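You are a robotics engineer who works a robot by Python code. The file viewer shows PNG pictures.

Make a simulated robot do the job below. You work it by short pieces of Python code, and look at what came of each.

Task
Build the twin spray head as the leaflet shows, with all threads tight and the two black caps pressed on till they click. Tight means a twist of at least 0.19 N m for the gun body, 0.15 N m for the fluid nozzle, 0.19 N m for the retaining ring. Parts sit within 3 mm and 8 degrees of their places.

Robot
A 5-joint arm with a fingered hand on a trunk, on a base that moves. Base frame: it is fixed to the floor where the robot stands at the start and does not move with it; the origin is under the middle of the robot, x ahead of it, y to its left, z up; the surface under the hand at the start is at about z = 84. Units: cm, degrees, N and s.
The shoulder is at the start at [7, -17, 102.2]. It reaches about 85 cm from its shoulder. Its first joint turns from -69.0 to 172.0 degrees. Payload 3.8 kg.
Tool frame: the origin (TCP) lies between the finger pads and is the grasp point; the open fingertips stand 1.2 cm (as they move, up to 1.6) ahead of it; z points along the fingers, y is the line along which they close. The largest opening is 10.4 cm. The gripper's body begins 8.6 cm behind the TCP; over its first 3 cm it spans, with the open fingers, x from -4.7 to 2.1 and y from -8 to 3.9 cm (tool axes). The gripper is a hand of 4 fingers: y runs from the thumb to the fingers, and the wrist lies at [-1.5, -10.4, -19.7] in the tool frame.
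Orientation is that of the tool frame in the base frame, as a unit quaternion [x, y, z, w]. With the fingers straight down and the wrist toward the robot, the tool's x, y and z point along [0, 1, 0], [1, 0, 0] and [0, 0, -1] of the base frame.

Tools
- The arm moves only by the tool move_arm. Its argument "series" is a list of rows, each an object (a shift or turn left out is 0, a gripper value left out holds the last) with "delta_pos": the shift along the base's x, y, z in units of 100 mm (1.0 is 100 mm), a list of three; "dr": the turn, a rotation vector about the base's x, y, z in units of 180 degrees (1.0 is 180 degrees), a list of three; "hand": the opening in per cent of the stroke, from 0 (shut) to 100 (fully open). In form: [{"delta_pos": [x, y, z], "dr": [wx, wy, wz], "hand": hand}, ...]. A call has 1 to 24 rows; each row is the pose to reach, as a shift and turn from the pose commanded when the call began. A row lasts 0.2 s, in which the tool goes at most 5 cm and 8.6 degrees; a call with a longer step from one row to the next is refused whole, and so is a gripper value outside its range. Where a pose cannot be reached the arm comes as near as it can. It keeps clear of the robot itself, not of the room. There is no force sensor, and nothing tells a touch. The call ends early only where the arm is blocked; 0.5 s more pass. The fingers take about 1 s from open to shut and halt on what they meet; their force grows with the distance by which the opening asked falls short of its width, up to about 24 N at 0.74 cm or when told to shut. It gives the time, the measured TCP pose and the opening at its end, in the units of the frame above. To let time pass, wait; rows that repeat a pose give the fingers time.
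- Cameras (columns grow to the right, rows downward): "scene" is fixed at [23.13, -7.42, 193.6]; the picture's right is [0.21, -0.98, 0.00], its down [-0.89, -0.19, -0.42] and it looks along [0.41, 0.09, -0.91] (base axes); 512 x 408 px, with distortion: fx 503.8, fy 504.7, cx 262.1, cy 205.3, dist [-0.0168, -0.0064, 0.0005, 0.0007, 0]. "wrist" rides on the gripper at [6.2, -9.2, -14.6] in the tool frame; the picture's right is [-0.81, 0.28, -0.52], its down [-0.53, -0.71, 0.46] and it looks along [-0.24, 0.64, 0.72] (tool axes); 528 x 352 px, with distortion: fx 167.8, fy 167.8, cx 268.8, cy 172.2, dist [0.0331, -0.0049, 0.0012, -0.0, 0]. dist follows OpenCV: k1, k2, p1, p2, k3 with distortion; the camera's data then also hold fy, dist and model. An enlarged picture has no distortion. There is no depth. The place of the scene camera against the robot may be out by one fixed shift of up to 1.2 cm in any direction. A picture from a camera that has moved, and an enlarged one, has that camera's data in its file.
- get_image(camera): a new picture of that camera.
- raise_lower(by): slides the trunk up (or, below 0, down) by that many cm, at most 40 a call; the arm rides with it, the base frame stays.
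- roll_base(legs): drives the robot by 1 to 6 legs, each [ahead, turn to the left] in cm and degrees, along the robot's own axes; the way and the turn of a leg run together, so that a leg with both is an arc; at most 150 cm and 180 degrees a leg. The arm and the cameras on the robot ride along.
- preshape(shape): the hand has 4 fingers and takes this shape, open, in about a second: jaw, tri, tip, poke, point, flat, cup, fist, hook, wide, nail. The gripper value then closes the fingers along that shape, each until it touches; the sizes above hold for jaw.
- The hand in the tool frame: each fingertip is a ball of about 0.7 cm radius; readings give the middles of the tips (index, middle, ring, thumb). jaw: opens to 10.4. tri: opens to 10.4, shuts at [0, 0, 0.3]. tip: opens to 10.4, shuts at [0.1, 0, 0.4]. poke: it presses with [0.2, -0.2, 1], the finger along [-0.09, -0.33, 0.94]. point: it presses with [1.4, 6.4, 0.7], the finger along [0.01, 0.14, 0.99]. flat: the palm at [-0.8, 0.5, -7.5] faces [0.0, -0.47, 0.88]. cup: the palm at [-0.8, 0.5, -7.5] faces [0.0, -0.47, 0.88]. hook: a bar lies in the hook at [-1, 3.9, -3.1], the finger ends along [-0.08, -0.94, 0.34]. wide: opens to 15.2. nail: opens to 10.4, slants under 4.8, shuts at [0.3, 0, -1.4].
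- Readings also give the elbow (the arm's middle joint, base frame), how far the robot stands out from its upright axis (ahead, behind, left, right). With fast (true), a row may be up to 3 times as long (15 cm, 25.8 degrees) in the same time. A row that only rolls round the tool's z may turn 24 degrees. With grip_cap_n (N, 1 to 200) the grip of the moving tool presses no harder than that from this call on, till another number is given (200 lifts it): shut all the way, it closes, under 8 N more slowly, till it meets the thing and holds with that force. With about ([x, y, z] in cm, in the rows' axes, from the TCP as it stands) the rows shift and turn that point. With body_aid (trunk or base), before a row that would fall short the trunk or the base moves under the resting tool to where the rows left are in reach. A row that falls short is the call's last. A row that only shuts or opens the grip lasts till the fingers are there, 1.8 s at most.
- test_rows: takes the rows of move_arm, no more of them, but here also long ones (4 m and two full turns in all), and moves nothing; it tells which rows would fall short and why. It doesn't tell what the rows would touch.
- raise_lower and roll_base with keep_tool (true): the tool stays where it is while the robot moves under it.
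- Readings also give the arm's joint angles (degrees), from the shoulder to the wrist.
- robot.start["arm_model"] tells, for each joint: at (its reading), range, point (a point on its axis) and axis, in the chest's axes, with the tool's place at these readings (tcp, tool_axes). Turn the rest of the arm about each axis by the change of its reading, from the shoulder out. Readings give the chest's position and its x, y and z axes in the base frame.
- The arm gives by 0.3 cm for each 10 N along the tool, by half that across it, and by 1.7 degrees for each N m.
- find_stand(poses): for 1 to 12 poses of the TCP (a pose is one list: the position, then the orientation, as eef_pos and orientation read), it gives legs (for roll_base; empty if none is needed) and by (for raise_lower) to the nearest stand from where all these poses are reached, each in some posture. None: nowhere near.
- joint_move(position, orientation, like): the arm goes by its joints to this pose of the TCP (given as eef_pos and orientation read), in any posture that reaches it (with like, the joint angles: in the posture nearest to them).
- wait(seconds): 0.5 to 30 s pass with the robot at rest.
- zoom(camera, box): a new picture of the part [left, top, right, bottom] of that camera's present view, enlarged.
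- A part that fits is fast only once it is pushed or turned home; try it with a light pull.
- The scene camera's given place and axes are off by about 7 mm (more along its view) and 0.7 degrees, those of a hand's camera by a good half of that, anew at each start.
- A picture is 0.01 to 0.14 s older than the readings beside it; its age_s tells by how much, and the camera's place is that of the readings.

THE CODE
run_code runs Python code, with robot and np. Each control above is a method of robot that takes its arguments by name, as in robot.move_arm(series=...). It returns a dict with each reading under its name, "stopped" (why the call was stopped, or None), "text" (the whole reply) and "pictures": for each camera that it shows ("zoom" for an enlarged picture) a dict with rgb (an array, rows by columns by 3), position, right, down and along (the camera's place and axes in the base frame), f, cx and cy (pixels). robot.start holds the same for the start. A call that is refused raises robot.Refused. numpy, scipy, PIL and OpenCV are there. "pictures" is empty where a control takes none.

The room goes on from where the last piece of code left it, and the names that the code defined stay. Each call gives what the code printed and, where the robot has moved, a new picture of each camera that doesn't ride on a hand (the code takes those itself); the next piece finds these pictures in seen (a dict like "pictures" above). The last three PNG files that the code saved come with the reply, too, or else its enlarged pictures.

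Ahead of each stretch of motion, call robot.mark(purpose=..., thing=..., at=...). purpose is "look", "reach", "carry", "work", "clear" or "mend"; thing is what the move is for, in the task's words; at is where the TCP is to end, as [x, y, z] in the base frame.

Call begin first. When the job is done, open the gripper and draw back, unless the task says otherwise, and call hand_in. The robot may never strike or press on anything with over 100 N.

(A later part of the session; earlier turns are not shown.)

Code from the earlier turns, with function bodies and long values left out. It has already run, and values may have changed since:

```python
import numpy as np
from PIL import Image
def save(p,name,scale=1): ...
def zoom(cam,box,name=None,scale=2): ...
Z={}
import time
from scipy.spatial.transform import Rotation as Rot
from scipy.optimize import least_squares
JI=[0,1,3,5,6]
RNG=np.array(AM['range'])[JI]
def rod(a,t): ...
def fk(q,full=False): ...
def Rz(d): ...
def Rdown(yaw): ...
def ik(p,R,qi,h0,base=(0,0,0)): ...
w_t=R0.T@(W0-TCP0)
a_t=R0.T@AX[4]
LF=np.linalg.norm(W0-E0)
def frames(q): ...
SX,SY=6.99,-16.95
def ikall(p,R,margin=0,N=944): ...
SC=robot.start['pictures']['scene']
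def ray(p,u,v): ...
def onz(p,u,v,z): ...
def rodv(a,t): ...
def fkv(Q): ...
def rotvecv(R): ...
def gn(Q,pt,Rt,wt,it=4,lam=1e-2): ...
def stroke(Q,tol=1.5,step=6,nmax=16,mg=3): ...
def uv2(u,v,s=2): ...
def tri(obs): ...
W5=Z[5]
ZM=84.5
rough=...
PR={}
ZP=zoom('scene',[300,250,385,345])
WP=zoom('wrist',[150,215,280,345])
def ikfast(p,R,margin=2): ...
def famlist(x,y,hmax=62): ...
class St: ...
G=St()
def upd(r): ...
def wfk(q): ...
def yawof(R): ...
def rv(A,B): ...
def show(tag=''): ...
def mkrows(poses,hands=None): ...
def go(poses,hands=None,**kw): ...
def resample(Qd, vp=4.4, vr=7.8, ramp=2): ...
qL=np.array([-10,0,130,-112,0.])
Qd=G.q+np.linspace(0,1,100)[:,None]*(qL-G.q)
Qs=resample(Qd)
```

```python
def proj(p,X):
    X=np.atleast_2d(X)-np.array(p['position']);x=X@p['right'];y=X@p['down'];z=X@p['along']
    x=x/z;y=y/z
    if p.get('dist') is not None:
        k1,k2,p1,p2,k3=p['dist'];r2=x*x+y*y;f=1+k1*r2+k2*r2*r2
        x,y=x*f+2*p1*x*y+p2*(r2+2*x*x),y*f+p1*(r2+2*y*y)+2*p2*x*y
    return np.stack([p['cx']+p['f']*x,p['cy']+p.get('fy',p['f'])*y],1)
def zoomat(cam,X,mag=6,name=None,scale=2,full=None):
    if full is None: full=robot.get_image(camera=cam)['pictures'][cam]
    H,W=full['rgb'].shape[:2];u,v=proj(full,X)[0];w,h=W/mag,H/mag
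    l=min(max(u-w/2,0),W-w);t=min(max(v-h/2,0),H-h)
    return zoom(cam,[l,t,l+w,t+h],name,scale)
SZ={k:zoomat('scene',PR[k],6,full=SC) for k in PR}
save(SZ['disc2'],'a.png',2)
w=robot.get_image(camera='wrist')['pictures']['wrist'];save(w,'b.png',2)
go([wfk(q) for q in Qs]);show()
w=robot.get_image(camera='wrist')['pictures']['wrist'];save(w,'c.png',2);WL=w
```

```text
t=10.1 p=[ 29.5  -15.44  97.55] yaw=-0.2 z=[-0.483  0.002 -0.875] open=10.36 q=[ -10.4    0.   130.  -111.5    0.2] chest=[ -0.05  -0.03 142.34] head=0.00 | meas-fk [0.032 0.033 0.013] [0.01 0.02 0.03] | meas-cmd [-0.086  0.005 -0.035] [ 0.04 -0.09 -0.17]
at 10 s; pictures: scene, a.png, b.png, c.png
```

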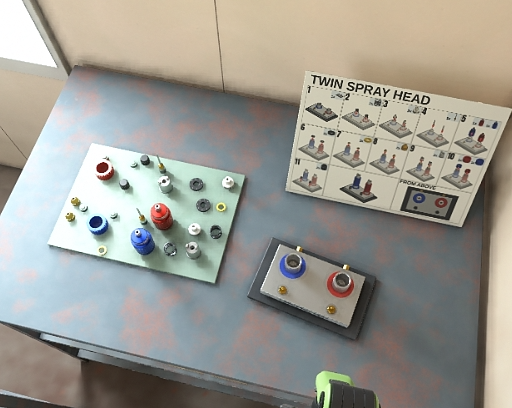

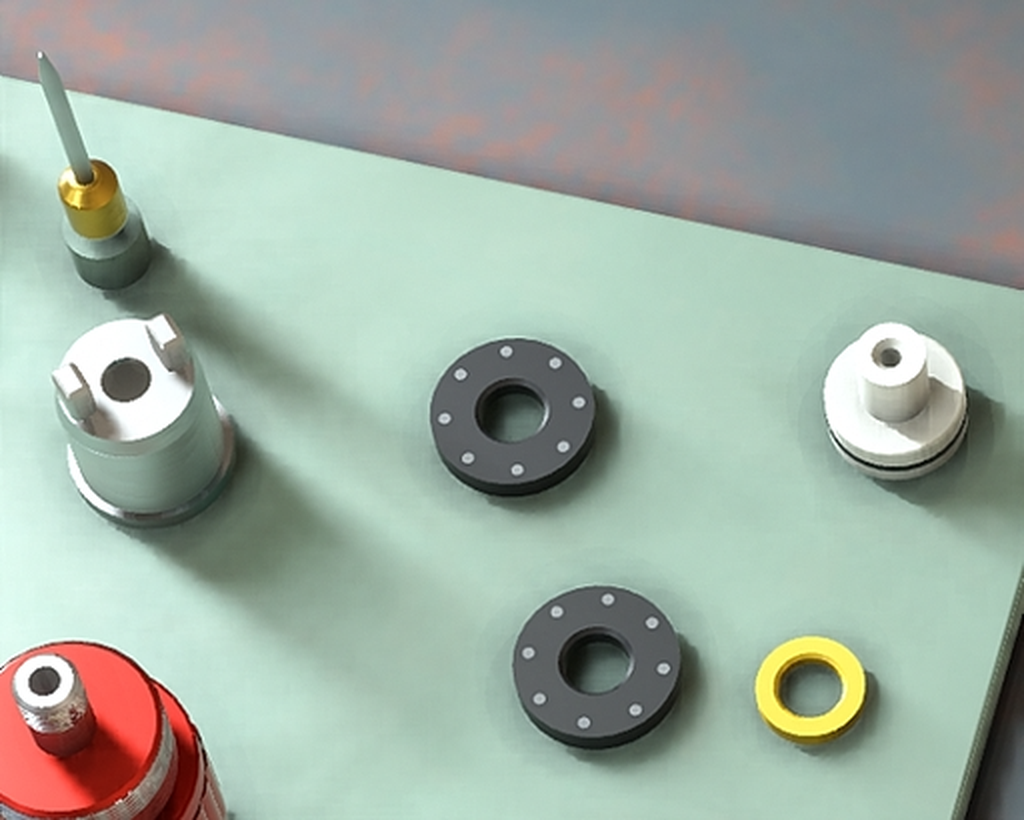

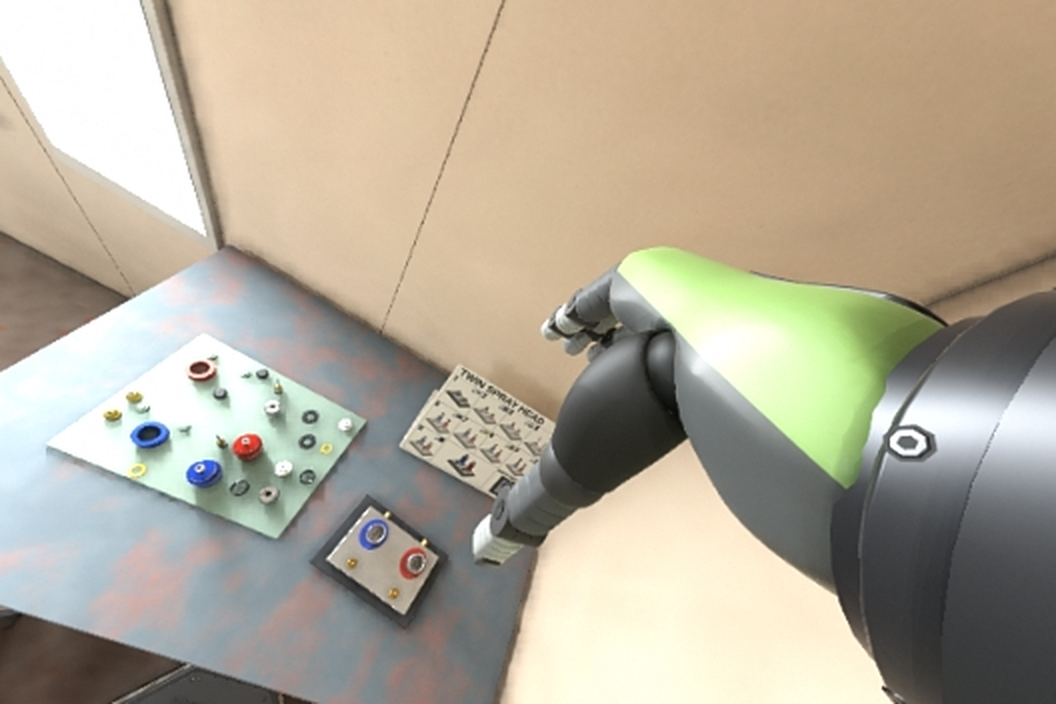

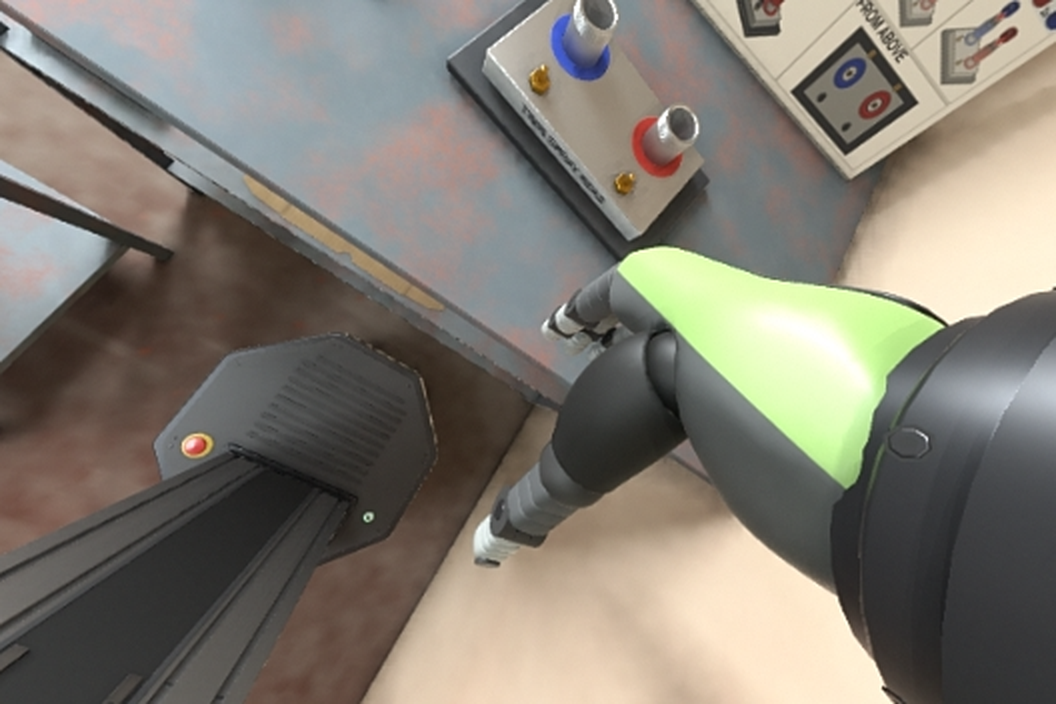

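```python
print(G.st['stands out'])
for z in (15,20,25,30):
    print(z,[onz(WL,*uv2(*uv),z)[:2].round(1).tolist() for uv in [(153,440),(228,354),(340,332),(420,372),(437,440),(390,535)]])
print('leg',onz(WL,*uv2(166,256),0),'foot',onz(WL,*uv2(197,193),0),onz(WL,*uv2(535,402),0))
for z in (10,20,30): print('shelf',z,onz(WL,*uv2(128,248),z),onz(WL,*uv2(0,372),z))
for z in (10,20): print('lowshelf',z,onz(WL,*uv2(168,167),z),onz(WL,*uv2(380,305),z),onz(WL,*uv2(530,400),z))
print('edge',onz(WL,*uv2(30,5),84),onz(WL,*uv2(300,205),84),onz(WL,*uv2(565,385),84))
zoom('wrist',[60,140,240,300],'a.png')
SZ['plateB']=zoom('scene',[245,232,330,300],'b.png')
SZ['plateR']=zoom('scene',[298,258,383,326],None)
SZ['plateF']=zoom('scene',[280,275,365,343],None)
SZ['plate']=zoom('scene',[240,230,385,345],None)
WZ1={'R':zoomat('wrist',[54,-17,88],6),'B':zoomat('wrist',[56,-6,88],6),'all':zoom('wrist',[215,0,375,130],'c.png')}
zoom('scene',[283,155,368,210],'d.png');
```

```text
[38.1, 27.2, 30.9, 30.9]
15 [[-13.7, 29.7], [8.6, 29.3], [25.2, 13.0], [26.3, -9.3], [12.6, -23.3], [-13.3, -25.8]]
20 [[-11.6, 27.7], [9.6, 27.3], [25.4, 11.9], [26.4, -9.3], [13.4, -22.6], [-11.2, -25.0]]
25 [[-9.4, 25.8], [10.6, 25.4], [25.5, 10.8], [26.5, -9.3], [14.2, -21.9], [-9.1, -24.2]]
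30 [[-7.3, 23.8], [11.6, 23.5], [25.7, 9.7], [26.6, -9.3], [15.0, -21.2], [-7.0, -23.4]]
leg [20.342 59.785  0.   ] foot [38.409 64.284  0.   ] [ 36.551 -48.235   0.   ]
shelf 10 [18.655 59.95  10.   ] [-14.672  60.539  10.   ]
shelf 20 [19.596 53.346 20.   ] [-10.552  53.879  20.   ]
shelf 30 [20.536 46.743 30.   ] [-6.432 47.22  30.   ]
lowshelf 10 [39.334 65.339 10.   ] [36.893  9.994 10.   ] [ 35.573 -43.018  10.   ]
lowshelf 20 [38.301 58.222 20.   ] [36.093  8.157 20.   ] [ 34.899 -39.797  20.   ]
edge [36.035 23.524 84.   ] [34.486  5.283 84.   ] [ 33.61  -21.593  84.   ]
at 10 s; pictures: b.png, c.png, d.png
```

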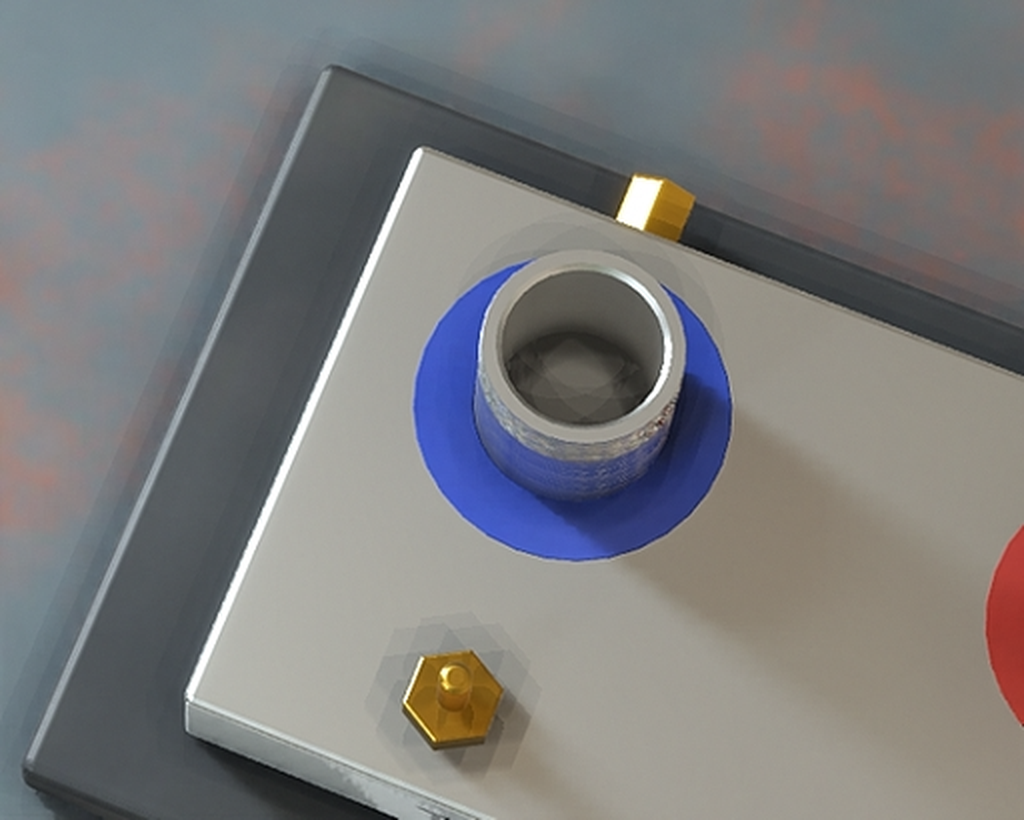

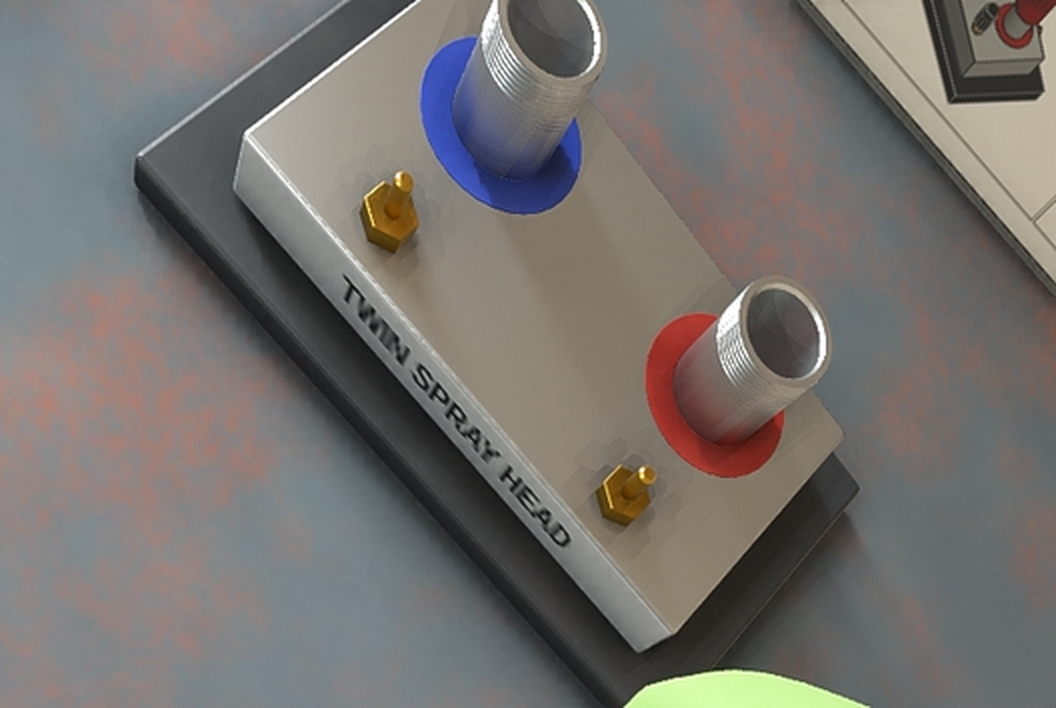

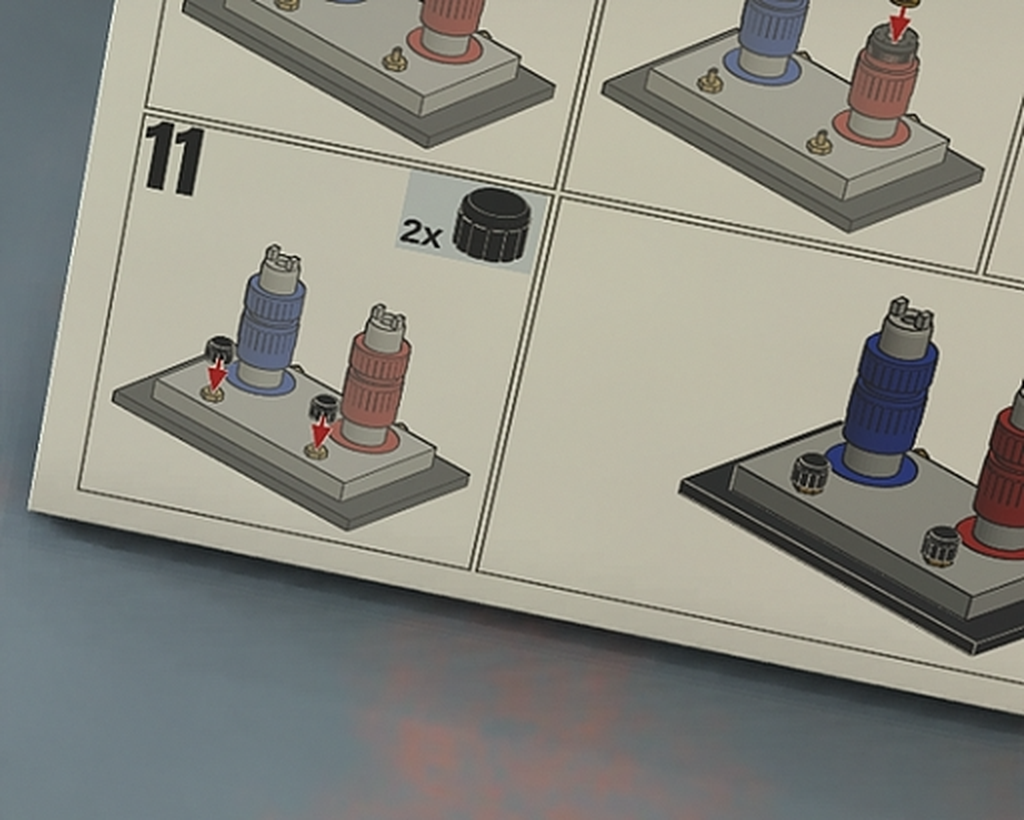

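```python
def solve_down(P,Q,it=12,Rt=None):
    # position exact, tool z straight down, yaw free (robot frame, z relative to chest)
    for k in range(it):
        p,R,J,_=fkv(Q);z=R[:,:,2]
        e=np.concatenate([P-p,30*np.cross(z,np.array([0,0,-1.]))[:,:2]],1)
        Jw=np.concatenate([J[:,:3],30*J[:,3:5]],1)
        dq=np.linalg.solve(Jw.transpose(0,2,1)@Jw+1e-3*np.eye(5),np.einsum('nij,ni->nj',Jw,e)[...,None])[...,0]
        dq=np.degrees(dq);dq*=np.minimum(1,15/(np.abs(dq).max(1)+1e-9))[:,None];Q=Q+dq
    p,R,J,_=fkv(Q)
    return Q,np.linalg.norm(P-p,axis=1)+30*np.linalg.norm(R[:,:2,2],axis=1)+100*(R[:,2,2]>0),np.degrees(np.arctan2(-R[:,0,0],R[:,1,0]))
def inlim(Q,mg=2): return np.all(Q>RNG[:,0]+mg,-1)&np.all(Q<RNG[:,1]-mg,-1)
seeds=np.array([[0,35,95,-85,85],[20,35,70,-100,100],[-20,50,105,-70,80],[-45,70,100,-20,70],[-52,90,90,0,80],[-55,80,110,-50,110],[10,15,100,-70,30.]])
xs=np.arange(20,56,3);ys=np.arange(-66,-35,3)
for hz in (44,47,50,54):
  for tol in (2.0,):
    P=np.array([[x,y,-hz] for y in ys for x in xs],float);best=np.zeros(len(P))
    for sd in seeds:
        Q,e,yw=solve_down(P,np.tile(sd,(len(P),1)),25);ok=(e<0.02)&inlim(Q,3)
        if ok.any():
            S=stroke(Q[ok],tol,4,30).sum(1);best[ok]=np.maximum(best[ok],S)
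    print('h-z',hz,'tol',tol);print('    ',xs)
    for y,row in zip(ys,best.reshape(len(ys),-1)): print(y,' ',row.astype(int))
```

```text
h-z 44 tol 2.0
     [20 23 26 29 32 35 38 41 44 47 50 53]
-66   [8 8 8 8 8 0 8 8 8 8 8 0]
-63   [ 8  8  8  8  8  0 16 16  8  8  8  8]
-60   [ 0  4  8  8  8  0  0 28 16  8  8  8]
-57   [ 0  0  4  8  8  0  0 56 20  8  8  8]
-54   [ 0  0  0  8  8  0  4  0 20 12  8  8]
-51   [ 0  0  0  0  8  0  0 20 16  8  8  8]
-48   [ 0  0  0  0  8  4  0 24 16  8  8  8]
-45   [ 0  0  0  0  8  8 20 16 12  8  8  8]
-42   [ 0  0  4  4  8 24 16 12  8  8  8  8]
-39   [32 36 52 60 28 16 12  8  8  8  8  8]
-36   [ 0  0  0 44 16  8  8  8  8  8  8  4]
h-z 47 tol 2.0
     [20 23 26 29 32 35 38 41 44 47 50 53]
-66   [8 8 8 0 0 8 8 8 8 8 0 0]
-63   [ 8  8  8  8  0  0 16 16  8  8  8  0]
-60   [ 8  8  8  8  0  0  0 28 16  8  8  8]
-57   [ 0  8  8  8  8  0  0 52 16  8  8  8]
-54   [ 0  0  8  8  8  0  0 80 16  8  8  8]
-51   [ 0  0  4  8  8  0  0 52 16  8  8  8]
-48   [ 0  0  0  8  8  0 32 20 12  8  8  8]
-45   [ 4  8  8  8 12 28 24 16  8  8  8  8]
-42   [20 32 60 80 44 20 16  8  8  8  8  8]
-39   [20  0  0 56 24 16  8  8  8  8  8  8]
-36   [ 0  0  0 72 16  8  8  8  8  8  8  4]
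h-z 50 tol 2.0
     [20 23 26 29 32 35 38 41 44 47 50 53]
-66   [ 8 12  0  0  0  8  8  8  8  8  0  0]
-63   [ 8  8 32  0  0  0 16 16  8  8  8  4]
-60   [ 8  8  8  0  0  0 32 20 12  8  8  8]
-57   [ 8  8  8 28  0  0  0 32 16  8  8  8]
-54   [ 4  8  8 40  0  0  0 36 16  8  8  8]
-51   [ 4  8  8 20  0  0 56 20 12  8  8  8]
-48   [ 8 12 16 52  0  0 60 16 12  8  8  8]
-45   [ 16  28  52 124  56  36  20  12   8   8   8   8]
-42   [ 28  44  68 120  28  16  12   8   8   8   8   8]
-39   [ 8  0 12 40 16 12  8  8  8  8  8  8]
-36   [ 0  4 28 16 12  8  8  8  8  8  8  0]
h-z 54 tol 2.0
     [20 23 26 29 32 35 38 41 44 47 50 53]
-66   [0 0 0 0 0 8 8 8 8 0 0 0]
-63   [44  0  0  0  0 16 16 16  8  8  0  0]
-60   [ 8 36  0  0  0  0 32 16  8  8  8  0]
-57   [ 8 20  0  0  0  0 56 20 12  8  8  8]
-54   [ 8 16  0  0  0  0 84 20 12  8  8  8]
-51   [16 24 56  0  0 60 28 16  8  8  8  8]
-48   [20 32 92  0 72 32 20 12  8  8  8  8]
-45   [ 24  32 116 100  28  20  16   8   8   8   8   8]
-42   [16 20 24 24 16 12  8  8  8  8  8  8]
-39   [ 8 12 16 16 12  8  8  8  8  8  8  4]
-36   [8 8 8 8 8 8 8 8 8 8 4 0]
at 10 s; pictures: none, as the robot has not moved
```

```python
def cvec(b,g):
    b=np.radians(b);g=np.radians(g);return np.stack([np.sin(g),np.cos(g)*np.sin(b),np.cos(g)*np.cos(b)],-1)
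def solve_c(P,Q,C,it=12):
    for k in range(it):
        p,R,J,_=fkv(Q);z=np.einsum('nij,nj->ni',R,C)
        e=np.concatenate([P-p,30*np.cross(z,np.array([0,0,-1.]))[:,:2]],1)
        Jw=np.concatenate([J[:,:3],30*J[:,3:5]],1)
        dq=np.linalg.solve(Jw.transpose(0,2,1)@Jw+1e-3*np.eye(5),np.einsum('nij,ni->nj',Jw,e)[...,None])[...,0]
        dq=np.degrees(dq);dq*=np.minimum(1,15/(np.abs(dq).max(1)+1e-9))[:,None];Q=Q+dq
    p,R,J,_=fkv(Q);z=np.einsum('nij,nj->ni',R,C)
    return Q,np.linalg.norm(P-p,axis=1)+30*np.linalg.norm(z[:,:2],axis=1)+100*(z[:,2]>0),np.degrees(np.arctan2(-R[:,0,0],R[:,1,0]))
t0=time.time()
xs=np.arange(20,51,3);ys=np.arange(-63,-35,3)
TL=[(b,g) for b in(-6,-3,0,3,6) for g in(-6,-3,0,3,6)]
for hz in (47,50,54):
    P=np.array([[x,y,-hz] for y in ys for x in xs for t in TL],float);C=np.array([cvec(*t) for y in ys for x in xs for t in TL]);best=np.zeros(len(P))
    for sd in seeds[[0,1,2,3]]:
        Q,e,yw=solve_c(P,np.tile(sd,(len(P),1)),C,14);ok=(e<0.02)&inlim(Q,3)
        if ok.any():
            S=stroke(Q[ok],2.0,5,26).sum(1);best[ok]=np.maximum(best[ok],S)
    print('h-z',hz,time.time()-t0);print('     ',xs)
    for y,row in zip(ys,best.reshape(len(ys),len(xs),-1).max(2)): print(y,' ',' '.join('%3d'%v for v in row))
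```

```text
h-z 47 0.6389834880828857
      [20 23 26 29 32 35 38 41 44 47 50]
-63     0   0   0   0  30  25  20  15  10  10  10
-60     0   0   0   0  20  45  35  25  20  10  10
-57     0   0   0   0  10   0  65  55  35  20  10
-54     0   0   0   5  10  40  50  80  65  30  10
-51     0   5  10  15  15  50  45  50  90  35  10
-48    10  20  45  60  80  90  40  40  55  25  10
-45    20  30  50  70  90  65  30  40  45  15  10
-42    25  40  65  80  60  45  30  40  15  10  10
-39    35  55  80  55  65  30  35  15  10  10  10
-36    50  80  95  75  35  20  15  10  10  10  10
h-z 50 1.2920198440551758
      [20 23 26 29 32 35 38 41 44 47 50]
-63     0   0  35  35  25  30  20  10  10  10  10
-60     0   0  40  35   0  55  30  25  20  10  10
-57     0   5  10  35  40  90  70  45  35  15  10
-54    10  10  15  40 135  95  90  30  55  20  10
-51    10  20  40  75 135  65  65  65  80  20  10
-48    20  30  45  80 120  55  60  75  70  15  10
-45    20  35  55 130  60  30  55  60  25  10  10
-42    25  45  90 115  50  50  50  25  15  10  10
-39    40  85 130  45  50  50  20  15  10  10  10
-36    35 135  70  25  20  15  10  10  10  10  10
h-z 54 1.99288010597229
      [20 23 26 29 32 35 38 41 44 47 50]
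-63    40  45  45   0  45  30  20  10  10   5   0
-60    45  40  35  60 100  50  35  20  10  10  10
-57    45  30  55 115 135  85  60  40  25  10  10
-54    15  45  45 120  55 110  85  70  35  15  10
-51    20  55  65 110 105  70  60  90  75  15  10
-48    20  70 100  90  80  30  75  70  25  10  10
-45    35  95 115 100  70  75  65  30  15  10  10
-42    95 115 105  85  60  70  25  15  10  10  10
-39    35  95  90  80  25  15  15  10  10  10  10
-36    20  25  20  15  10  10  10  10  10  10   5
at 10 s; pictures: none, as the robot has not moved
```

```python
from scipy.ndimage import map_coordinates, gaussian_filter
from PIL import ImageDraw
CAL={'scene':np.zeros(6),'wrist':np.zeros(6)}; VC={}   # mount corrections (dp in cam axes, rotvec deg), per-rest corrections
def mkview(p,cam,key=None):
    v=dict(p);v['cam']=cam;v['key']=('scene' if cam=='scene' else (key if key is not None else len(G.log)))
    M=np.stack([p['right'],p['down'],p['along']],1);U,_,Vt=np.linalg.svd(M);v['M']=U@Vt;v['position']=np.array(p['position'],float)
    return v
def rexp(d):
    t=np.linalg.norm(d);return np.eye(3) if t<1e-12 else rod(np.array(d)/t,np.radians(t))
def cpose(v,cal=None,vc=None):
    cal=CAL if cal is None else cal;vc=VC if vc is None else vc
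    c=cal[v['cam']];pos=v['position']+v['M']@c[:3];M=v['M']@rexp(c[3:])
    if v['key'] in vc: d=vc[v['key']];pos=pos+d[:3];M=rexp(d[3:])@M
    return pos,M
def vproj(v,X,pm=None):
    pos,M=pm or cpose(v);Y=(np.atleast_2d(X)-pos)@M
    return np.stack([v['cx']+v['f']*Y[:,0]/Y[:,2],v['cy']+v['f']*Y[:,1]/Y[:,2]],1)
def vrays(v,U,pm=None):
    pos,M=pm or cpose(v);U=np.atleast_2d(U)
    return pos,np.c_[(U[:,0]-v['cx'])/v['f'],(U[:,1]-v['cy'])/v['f'],np.ones(len(U))]@M.T
def vonz(v,U,z,pm=None):
    o,D=vrays(v,U,pm);return o+D*((z-o[2])/D[:,2])[:,None]
def circ(c,r,a): return np.c_[c[0]+r*np.cos(a),c[1]+r*np.sin(a),c[2]+0*a]
def cres(v,U,c,r,pm=None):
    pm=pm or cpose(v);f=lambda U:np.linalg.norm(vonz(v,U,c[2],pm)[:,:2]-c[:2],axis=1)
    d=f(U);g=np.hypot(f(U+[.5,0])-d,f(U+[0,.5])-d)*2
    return (d-r)/g
def edges(v,c,r,w,n=90,arc=None,chan=None,minstr=4):
    if 'sm' not in v: v['sm']=np.stack([gaussian_filter(v['rgb'][...,i].astype(np.float32),0.7) for i in range(3)],-1)
    a=np.radians(np.linspace(0,360,n,endpoint=False) if arc is None else np.linspace(arc[0],arc[1],n))
    U=vproj(v,circ(c,r,a));T=vproj(v,circ(c,r,a+1e-3))-U;T/=np.linalg.norm(T,axis=1)[:,None];N=np.c_[T[:,1],-T[:,0]]
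    N*=np.sign(np.sum(N*(vproj(v,circ(c,r*1.01,a))-U),1))[:,None]
    s=np.arange(-w-1,w+1.01,0.25);H,W=v['rgb'].shape[:2]
    pr=0
    for tt in(-1,0,1):
        Pp=U[:,None]+s[None,:,None]*N[:,None]+tt*T[:,None]
        pr=pr+np.stack([map_coordinates(v['sm'][...,i],[Pp[...,1],Pp[...,0]],order=1,mode='nearest') for i in range(3)],-1)/3
    g=(pr[:,4:]-pr[:,:-4]);sm=s[2:-2]
    g=np.linalg.norm(g,axis=2)/1.7 if chan is None else g@np.array(chan,float)
    gw=g*np.exp(-0.5*(sm/(1.2*w))**2);j=np.clip(gw.argmax(1),2,len(sm)-3);i=np.arange(len(j))
    y0,y1,y2=g[i,j-2],g[i,j],g[i,j+2];off=np.clip(0.5*(y0-y2)/(y0-2*y1+y2-1e-9),-1,1)*0.5
    E=U+(sm[j]+off)[:,None]*N
    ok=(y1>minstr)&(y1>=y0)&(y1>=y2)&(E[:,0]>2)&(E[:,0]<W-3)&(E[:,1]>2)&(E[:,1]<H-3)
    return E[ok]
def fitc(v,c,r,ws=(8,3),fixr=False,**kw):
    c=np.array(c,float)
    for w in ws:
        E=edges(v,c,r,w,**kw)
        if len(E)<8: return None
        X=vonz(v,E,c[2])[:,:2];px=np.linalg.norm(vonz(v,E[:1]+[1,0],c[2])[0,:2]-X[0]);best=None
        rs=np.random.RandomState(1)
        cand=[np.r_[c[:2],r]]
        for k in range(300):
            A=X[rs.choice(len(X),3,replace=False)]
            try: s=np.linalg.solve(np.c_[2*A,np.ones(3)],(A**2).sum(1))
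            except: continue
            rr=np.sqrt(max(s[2]+s[0]**2+s[1]**2,1e-9))
            if np.linalg.norm(s[:2]-c[:2])<1.5*w*px and abs(rr-r)<(1.2*w*px if not fixr else 1.0*px): cand.append(np.r_[s[:2],rr])
        cand=np.array(cand);sc=np.exp(-0.5*((np.linalg.norm(X[None]-cand[:,None,:2],axis=2)-cand[:,2:])/(0.6*px))**2).sum(1);x=cand[sc.argmax()]
        for k in range(2):
            m=abs(cres(v,E,np.r_[x[:2],c[2]],x[2]))<1.0
            if m.sum()<6: return None
            x=least_squares(lambda x:np.r_[cres(v,E[m],np.r_[x[:2],c[2]],x[2]),(x[2]-r)*(1e4 if fixr else 0)],x).x
        c[:2]=x[:2];r=x[2]
    return dict(v=v,c=c.copy(),r=r,E=E[m],rms=float(np.sqrt(np.mean(cres(v,E[m],c,r)**2))),n=int(m.sum()))
def overlay(v,circles=(),pts=(),name='a.png',scale=2,crop=None):
    im=Image.fromarray(np.asarray(v['rgb']).astype('uint8'));im=im.resize((im.width*scale,im.height*scale),Image.LANCZOS);d=ImageDraw.Draw(im)
    for c,r in circles:
        for u in (vproj(v,circ(c,r,np.linspace(0,6.283,72)))+.5)*scale-.5: d.ellipse([u[0]-.7,u[1]-.7,u[0]+.7,u[1]+.7],fill=(0,255,0))
    for P in pts:
        for u in (np.atleast_2d(P)+.5)*scale-.5: d.ellipse([u[0]-1,u[1]-1,u[0]+1,u[1]+1],fill=(255,0,255))
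    if name: im.save(name)
    return im
def sheet(ims,name,cols=2):
    w=max(i.width for i in ims);h=max(i.height for i in ims);rows=(len(ims)+cols-1)//cols
    S=Image.new('RGB',(w*cols,h*rows))
    for k,i in enumerate(ims): S.paste(i,((k%cols)*w,(k//cols)*h))
    S.save(name)
for k in SZ: SZ[k]=mkview(SZ[k],'scene')
for k in WZ1: WZ1[k]=mkview(WZ1[k],'wrist','look')
WPv=mkview(WP,'wrist','start');W5v=mkview(W5,'wrist','start');ZPv=mkview(ZP,'scene')
save(SZ['plate'],'a.png',2);save(SZ['plateR'],'b.png',2);sheet([overlay(WZ1['B'],name=None),overlay(WZ1['R'],name=None)],'c.png',1)
```

```text
at 10 s; pictures: a.png, b.png, c.png
```

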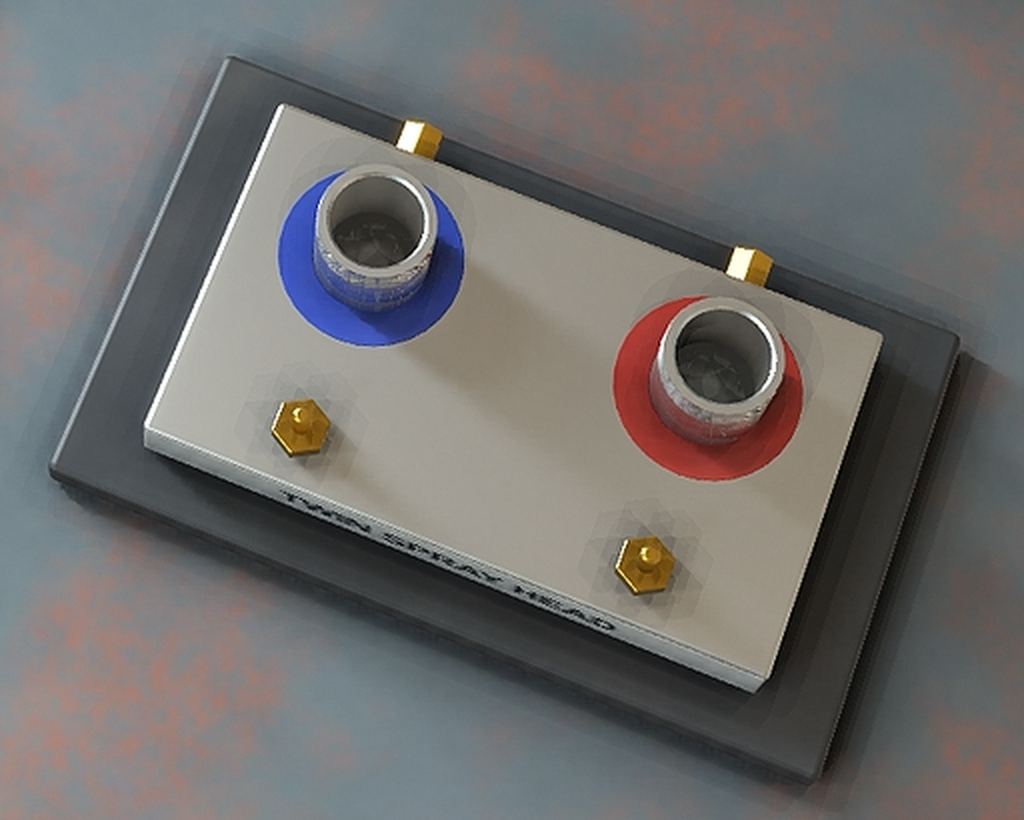

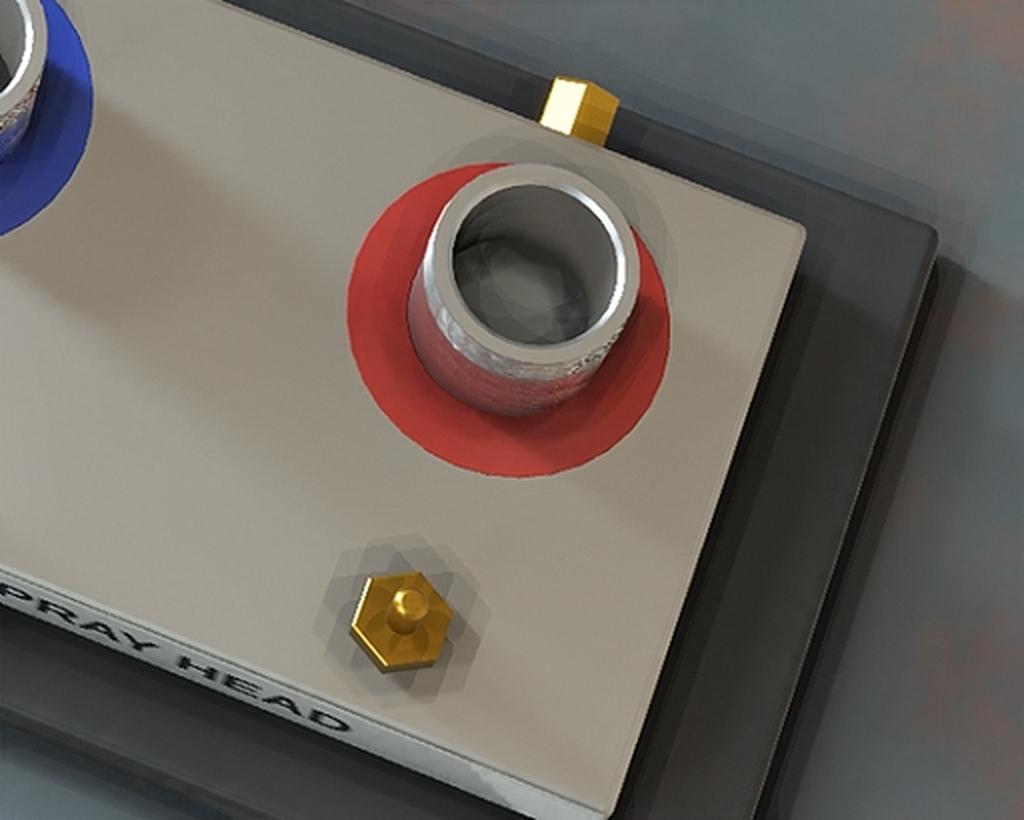

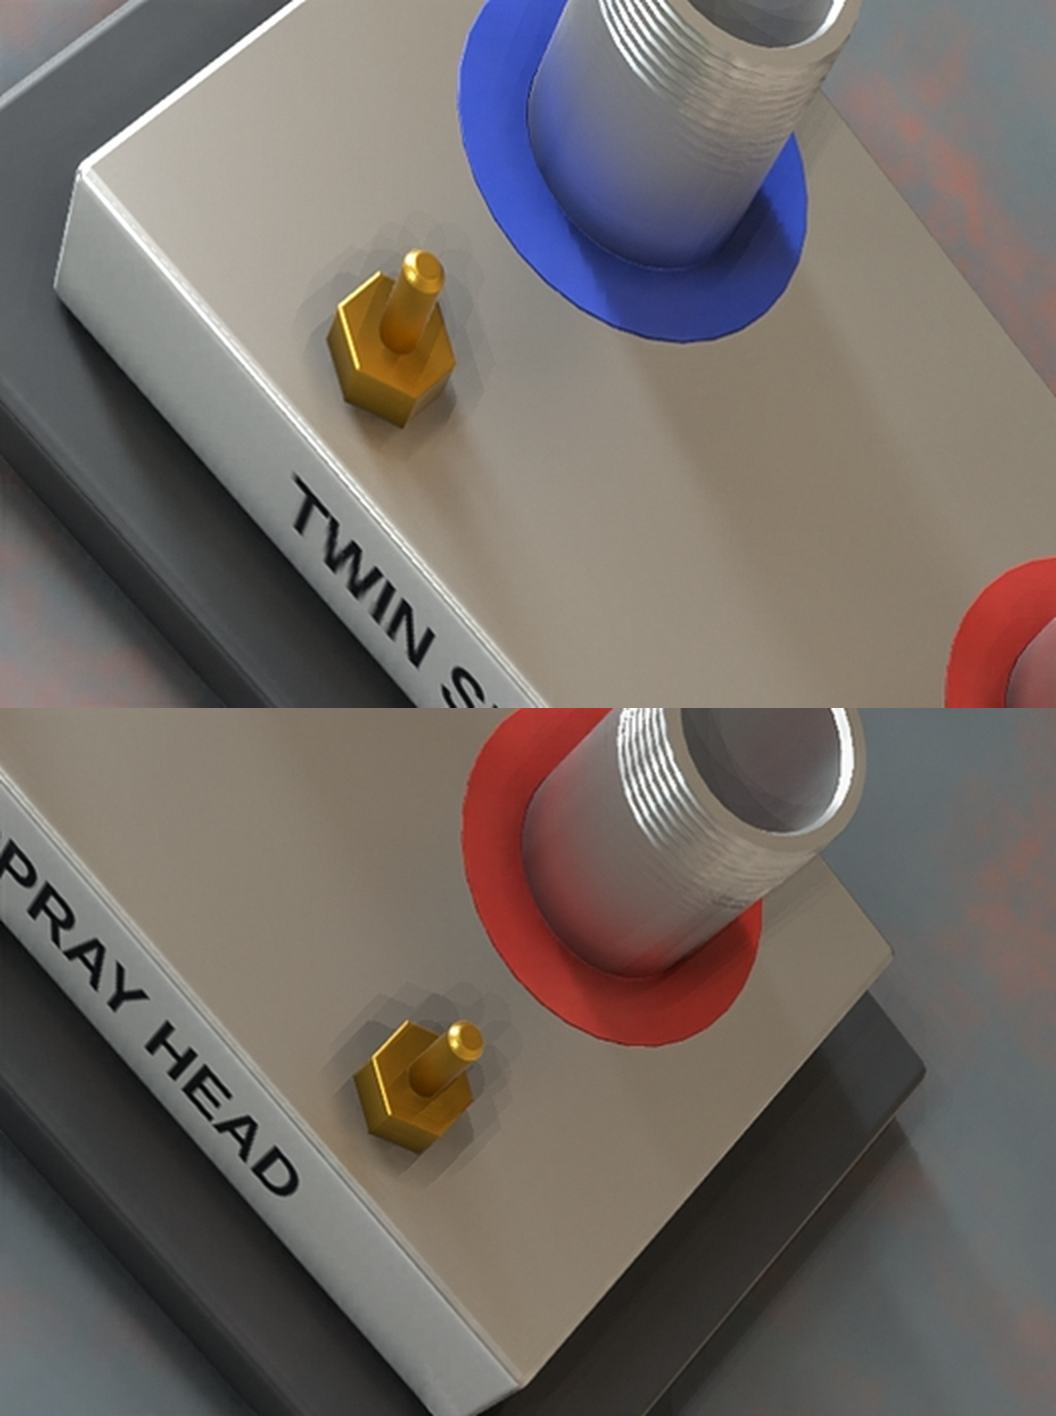

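```python
PAR={}; FEAT={}; OBS=[]; PRIOR={}
def feat_(name,ax,zs,rk=None): FEAT[name]=(ax,zs,rk)
def fval(name,P=None):
    P=P or PAR;ax,zs,rk=FEAT[name];return np.array([P[ax+'.x'],P[ax+'.y'],sum(P[z] for z in zs)]),(P[rk] if rk else None)
def setxy(ax,p): PAR[ax+'.x']=float(p[0]);PAR[ax+'.y']=float(p[1])
def addpt(v,name,u,w,s=2,sig=1.0): OBS.append(dict(v=v,f=name,U=np.array([uv2(u,w,s)]),sig=sig))
def addc(fit,name,sig=0.5):
    E=fit['E'];E=E[np.linspace(0,len(E)-1,min(len(E),24)).astype(int)]
    OBS.append(dict(v=fit['v'],f=name,E=E,sig=sig*np.sqrt(len(E)/5)))
def ores(o,P,pm):
    c,r=fval(o['f'],P)
    return (vproj(o['v'],c,pm)-o['U']).ravel() if 'U' in o else cres(o['v'],o['E'],c,r,pm)
SIGV=np.array([.07,.07,.07,.05,.05,.05]);SIGC={'scene':np.array([.9,.9,1.1,.6,.6,.6]),'wrist':np.array([.3,.3,.4,.35,.35,.35])}
def BA(it=6,verbose=True,obs=None):
    obs=OBS if obs is None else obs
    names=sorted({k for o in obs for k in ([FEAT[o['f']][0]+'.x',FEAT[o['f']][0]+'.y']+list(FEAT[o['f']][1])+([FEAT[o['f']][2]] if FEAT[o['f']][2] else []))})
    keys=sorted({o['v']['key'] for o in obs if o['v']['cam']=='wrist'},key=str)
    idx={n:i for i,n in enumerate(names)};n=len(names);ci={'scene':n,'wrist':n+6};n+=12;ki={k:n+6*i for i,k in enumerate(keys)};n+=6*len(keys)
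    for k in keys: VC.setdefault(k,np.zeros(6))
    for itn in range(it):
        H=np.zeros((n,n));b=np.zeros(n)
        def pri(i,val,s): H[i,i]+=1/s**2;b[i]-=val/s**2
        for c in ci:
            for j in range(6): pri(ci[c]+j,CAL[c][j],SIGC[c][j])
        for k in keys:
            for j in range(6): pri(ki[k]+j,VC[k][j],SIGV[j])
        for nm in names:
            m,s=PRIOR.get(nm,(PAR[nm],5.));pri(idx[nm],PAR[nm]-m,s)
        for o in obs:
            v=o['v'];pm=cpose(v);r0=ores(o,PAR,pm);cols=[];J=[];ax,zs,rk=FEAT[o['f']]
            for nm in [ax+'.x',ax+'.y']+list(zs)+([rk] if rk else []):
                PAR[nm]+=1e-4;J.append((ores(o,PAR,pm)-r0)/1e-4);PAR[nm]-=1e-4;cols.append(idx[nm])
            for arr,i0 in [(CAL[v['cam']],ci[v['cam']])]+([(VC[v['key']],ki[v['key']])] if v['cam']=='wrist' else []):
                for j in range(6):
                    arr[j]+=1e-4;J.append((ores(o,PAR,cpose(v))-r0)/1e-4);arr[j]-=1e-4;cols.append(i0+j)
            J=np.array(J).T;w=1/o['sig']**2/(1+(np.sqrt(np.mean(r0**2))/(2.0 if itn>1 or it<4 else 50))**2);o['rms']=float(np.sqrt(np.mean(r0**2)))
            H[np.ix_(cols,cols)]+=w*J.T@J;b[cols]-=w*J.T@r0
        d=np.linalg.solve(H,b)
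        for nm in names: PAR[nm]+=d[idx[nm]]
        for c in ci: CAL[c]+=d[ci[c]:ci[c]+6]
        for k in keys: VC[k]+=d[ki[k]:ki[k]+6]
    sd=np.sqrt(np.diag(np.linalg.inv(H)));G.sd={nm:sd[idx[nm]] for nm in names}
    if verbose:
        for c in ci: print(c,CAL[c],'+-',sd[ci[c]:ci[c]+6].round(2))
        print('bad',[(o['f'],o['v']['key'],round(o['rms'],1)) for o in obs if o['rms']>1.2],'median',np.median([o['rms'] for o in obs]).round(2))
def par(*pre): print(' '.join(f"{k}={PAR[k]:.3f}({G.sd.get(k,0):.2f})" for k in sorted(PAR) if not pre or k.startswith(pre)))
sp=SZ['plate'];wa=WZ1['all']
PAR.update(zplate=86.,zblack=84.,hpin=1.8,hsock=3.8,rdisc=2.7,rbore=1.45,ztable=83.)
for nm,zs,uvs in [('c1',['zplate'],[(sp,145,425),(wa,247,136),(WPv,310,358)]),('c2',['zplate'],[(sp,768,678),(wa,675,632),(WPv,665,610)]),('c3',['zplate'],[(sp,882,335),(wa,843,432)]),('c4',['zplate'],[(sp,281,104),(WPv,487,131)]),
    ('k1',['zblack'],[(sp,51,467),(wa,138,157),(WPv,232,364)]),('k3',['zblack'],[(sp,958,337),(wa,858,486)]),('k4',['zblack'],[(sp,229,57),(WPv,463,83)]),
    ('pinB',['zplate','hpin'],[(SZ['plateB'],455,676),(WZ1['B'],425,266),(WPv,431,379)]),('pinR',['zplate','hpin'],[(SZ['plateR'],410,601),(WZ1['R'],466,1038-708),(WPv,625,521)])]:
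    feat_(nm,nm,zs);setxy(nm,vonz(uvs[0][0],uv2(*uvs[0][1:]),86)[0])
    for v,u,w in uvs: addpt(v,nm,u,w,sig=1.0 if nm.startswith('pin') else 1.5)
BA();par()
setxy('B',vonz(SZ['plateB'],uv2(573,406),PAR['zplate'])[0]);setxy('R',vonz(SZ['plateR'],uv2(508,319),PAR['zplate'])[0])
feat_('discB','B',['zplate'],'rdisc');feat_('discR','R',['zplate'],'rdisc');feat_('boreB','B',['zplate','hsock'],'rbore');feat_('boreR','R',['zplate','hsock'],'rbore')
ims=[];PAR['rdisc']=2.85
for v,f in [(SZ['plateB'],'discB'),(SZ['plateR'],'discR'),(WZ1['B'],'discB'),(WZ1['R'],'discR'),(WPv,'discB'),(WPv,'discR')]:
    c,r=fval(f);ft=fitc(v,c,r,ws=(10,3));print(f,ft['c'],ft['r'],ft['n'],ft['rms']);addc(ft,f);ims.append(overlay(v,[(ft['c'],ft['r'])],[ft['E']],None,1))
sheet(ims,'a.png',2);BA();par()
```

```text
scene [-0.423 -0.11   1.17   0.547 -0.242  0.018] +- [0.66 0.67 0.48 0.37 0.36 0.24]
wrist [ 0.042  0.008  0.13  -0.103 -0.026 -0.436] +- [0.28 0.28 0.37 0.23 0.22 0.16]
bad [] median 0.38
c1.x=52.447(0.41) c1.y=0.010(0.33) c2.x=48.879(0.38) c2.y=-19.297(0.35) c3.x=59.885(0.44) c3.y=-21.268(0.37) c4.x=63.428(0.46) c4.y=-1.982(0.34) hpin=1.817(0.11) hsock=3.800(0.00) k1.x=51.243(0.40) k1.y=2.679(0.33) k3.x=61.053(0.45) k3.y=-23.894(0.39) k4.x=65.508(0.47) k4.y=0.055(0.35) pinB.x=53.272(0.40) pinB.y=-4.569(0.32) pinR.x=51.252(0.38) pinR.y=-15.261(0.34) rbore=1.450(0.00) rdisc=2.700(0.00) zblack=86.258(0.56) zplate=88.420(0.55) ztable=83.000(0.00)
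discB [59.116 -5.647 88.42 ] 2.862440347918027 77 0.2036245725166098
discR [ 57.125 -16.347  88.42 ] 2.8594668167968904 78 0.2524084298502163
discB [59.233 -5.658 88.42 ] 2.8729058883956045 60 0.40566090251534564
discR [ 57.207 -16.41   88.42 ] 2.8706677196733312 59 0.27065670654058843
discB [59.122 -5.716 88.42 ] 2.857628789801363 73 0.15626156743326933
discR [ 57.182 -16.468  88.42 ] 2.9134039015030906 57 0.3042427219592691
scene [-0.55  -0.337  1.06   0.353 -0.151  0.099] +- [0.58 0.6  0.32 0.33 0.3  0.18]
wrist [-0.018  0.119  0.188 -0.201 -0.063 -0.433] +- [0.27 0.26 0.36 0.16 0.16 0.14]
bad [('c1', 'look', 1.3), ('c1', 'start', 1.4)] median 0.48
B.x=58.968(0.39) B.y=-5.716(0.31) R.x=56.963(0.37) R.y=-16.432(0.33) c1.x=52.277(0.37) c1.y=-0.042(0.31) c2.x=48.698(0.34) c2.y=-19.337(0.33) c3.x=59.685(0.39) c3.y=-21.335(0.35) c4.x=63.272(0.42) c4.y=-2.037(0.32) hpin=1.712(0.05) hsock=3.800(0.00) k1.x=51.112(0.37) k1.y=2.652(0.31) k3.x=60.914(0.40) k3.y=-23.995(0.36) k4.x=65.388(0.44) k4.y=-0.005(0.33) pinB.x=53.146(0.37) pinB.y=-4.610(0.31) pinR.x=51.117(0.35) pinR.y=-15.320(0.32) rbore=1.450(0.00) rdisc=2.863(0.02) zblack=86.098(0.53) zplate=88.377(0.51) ztable=83.000(0.00)
at 10 s; pictures: a.png
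```

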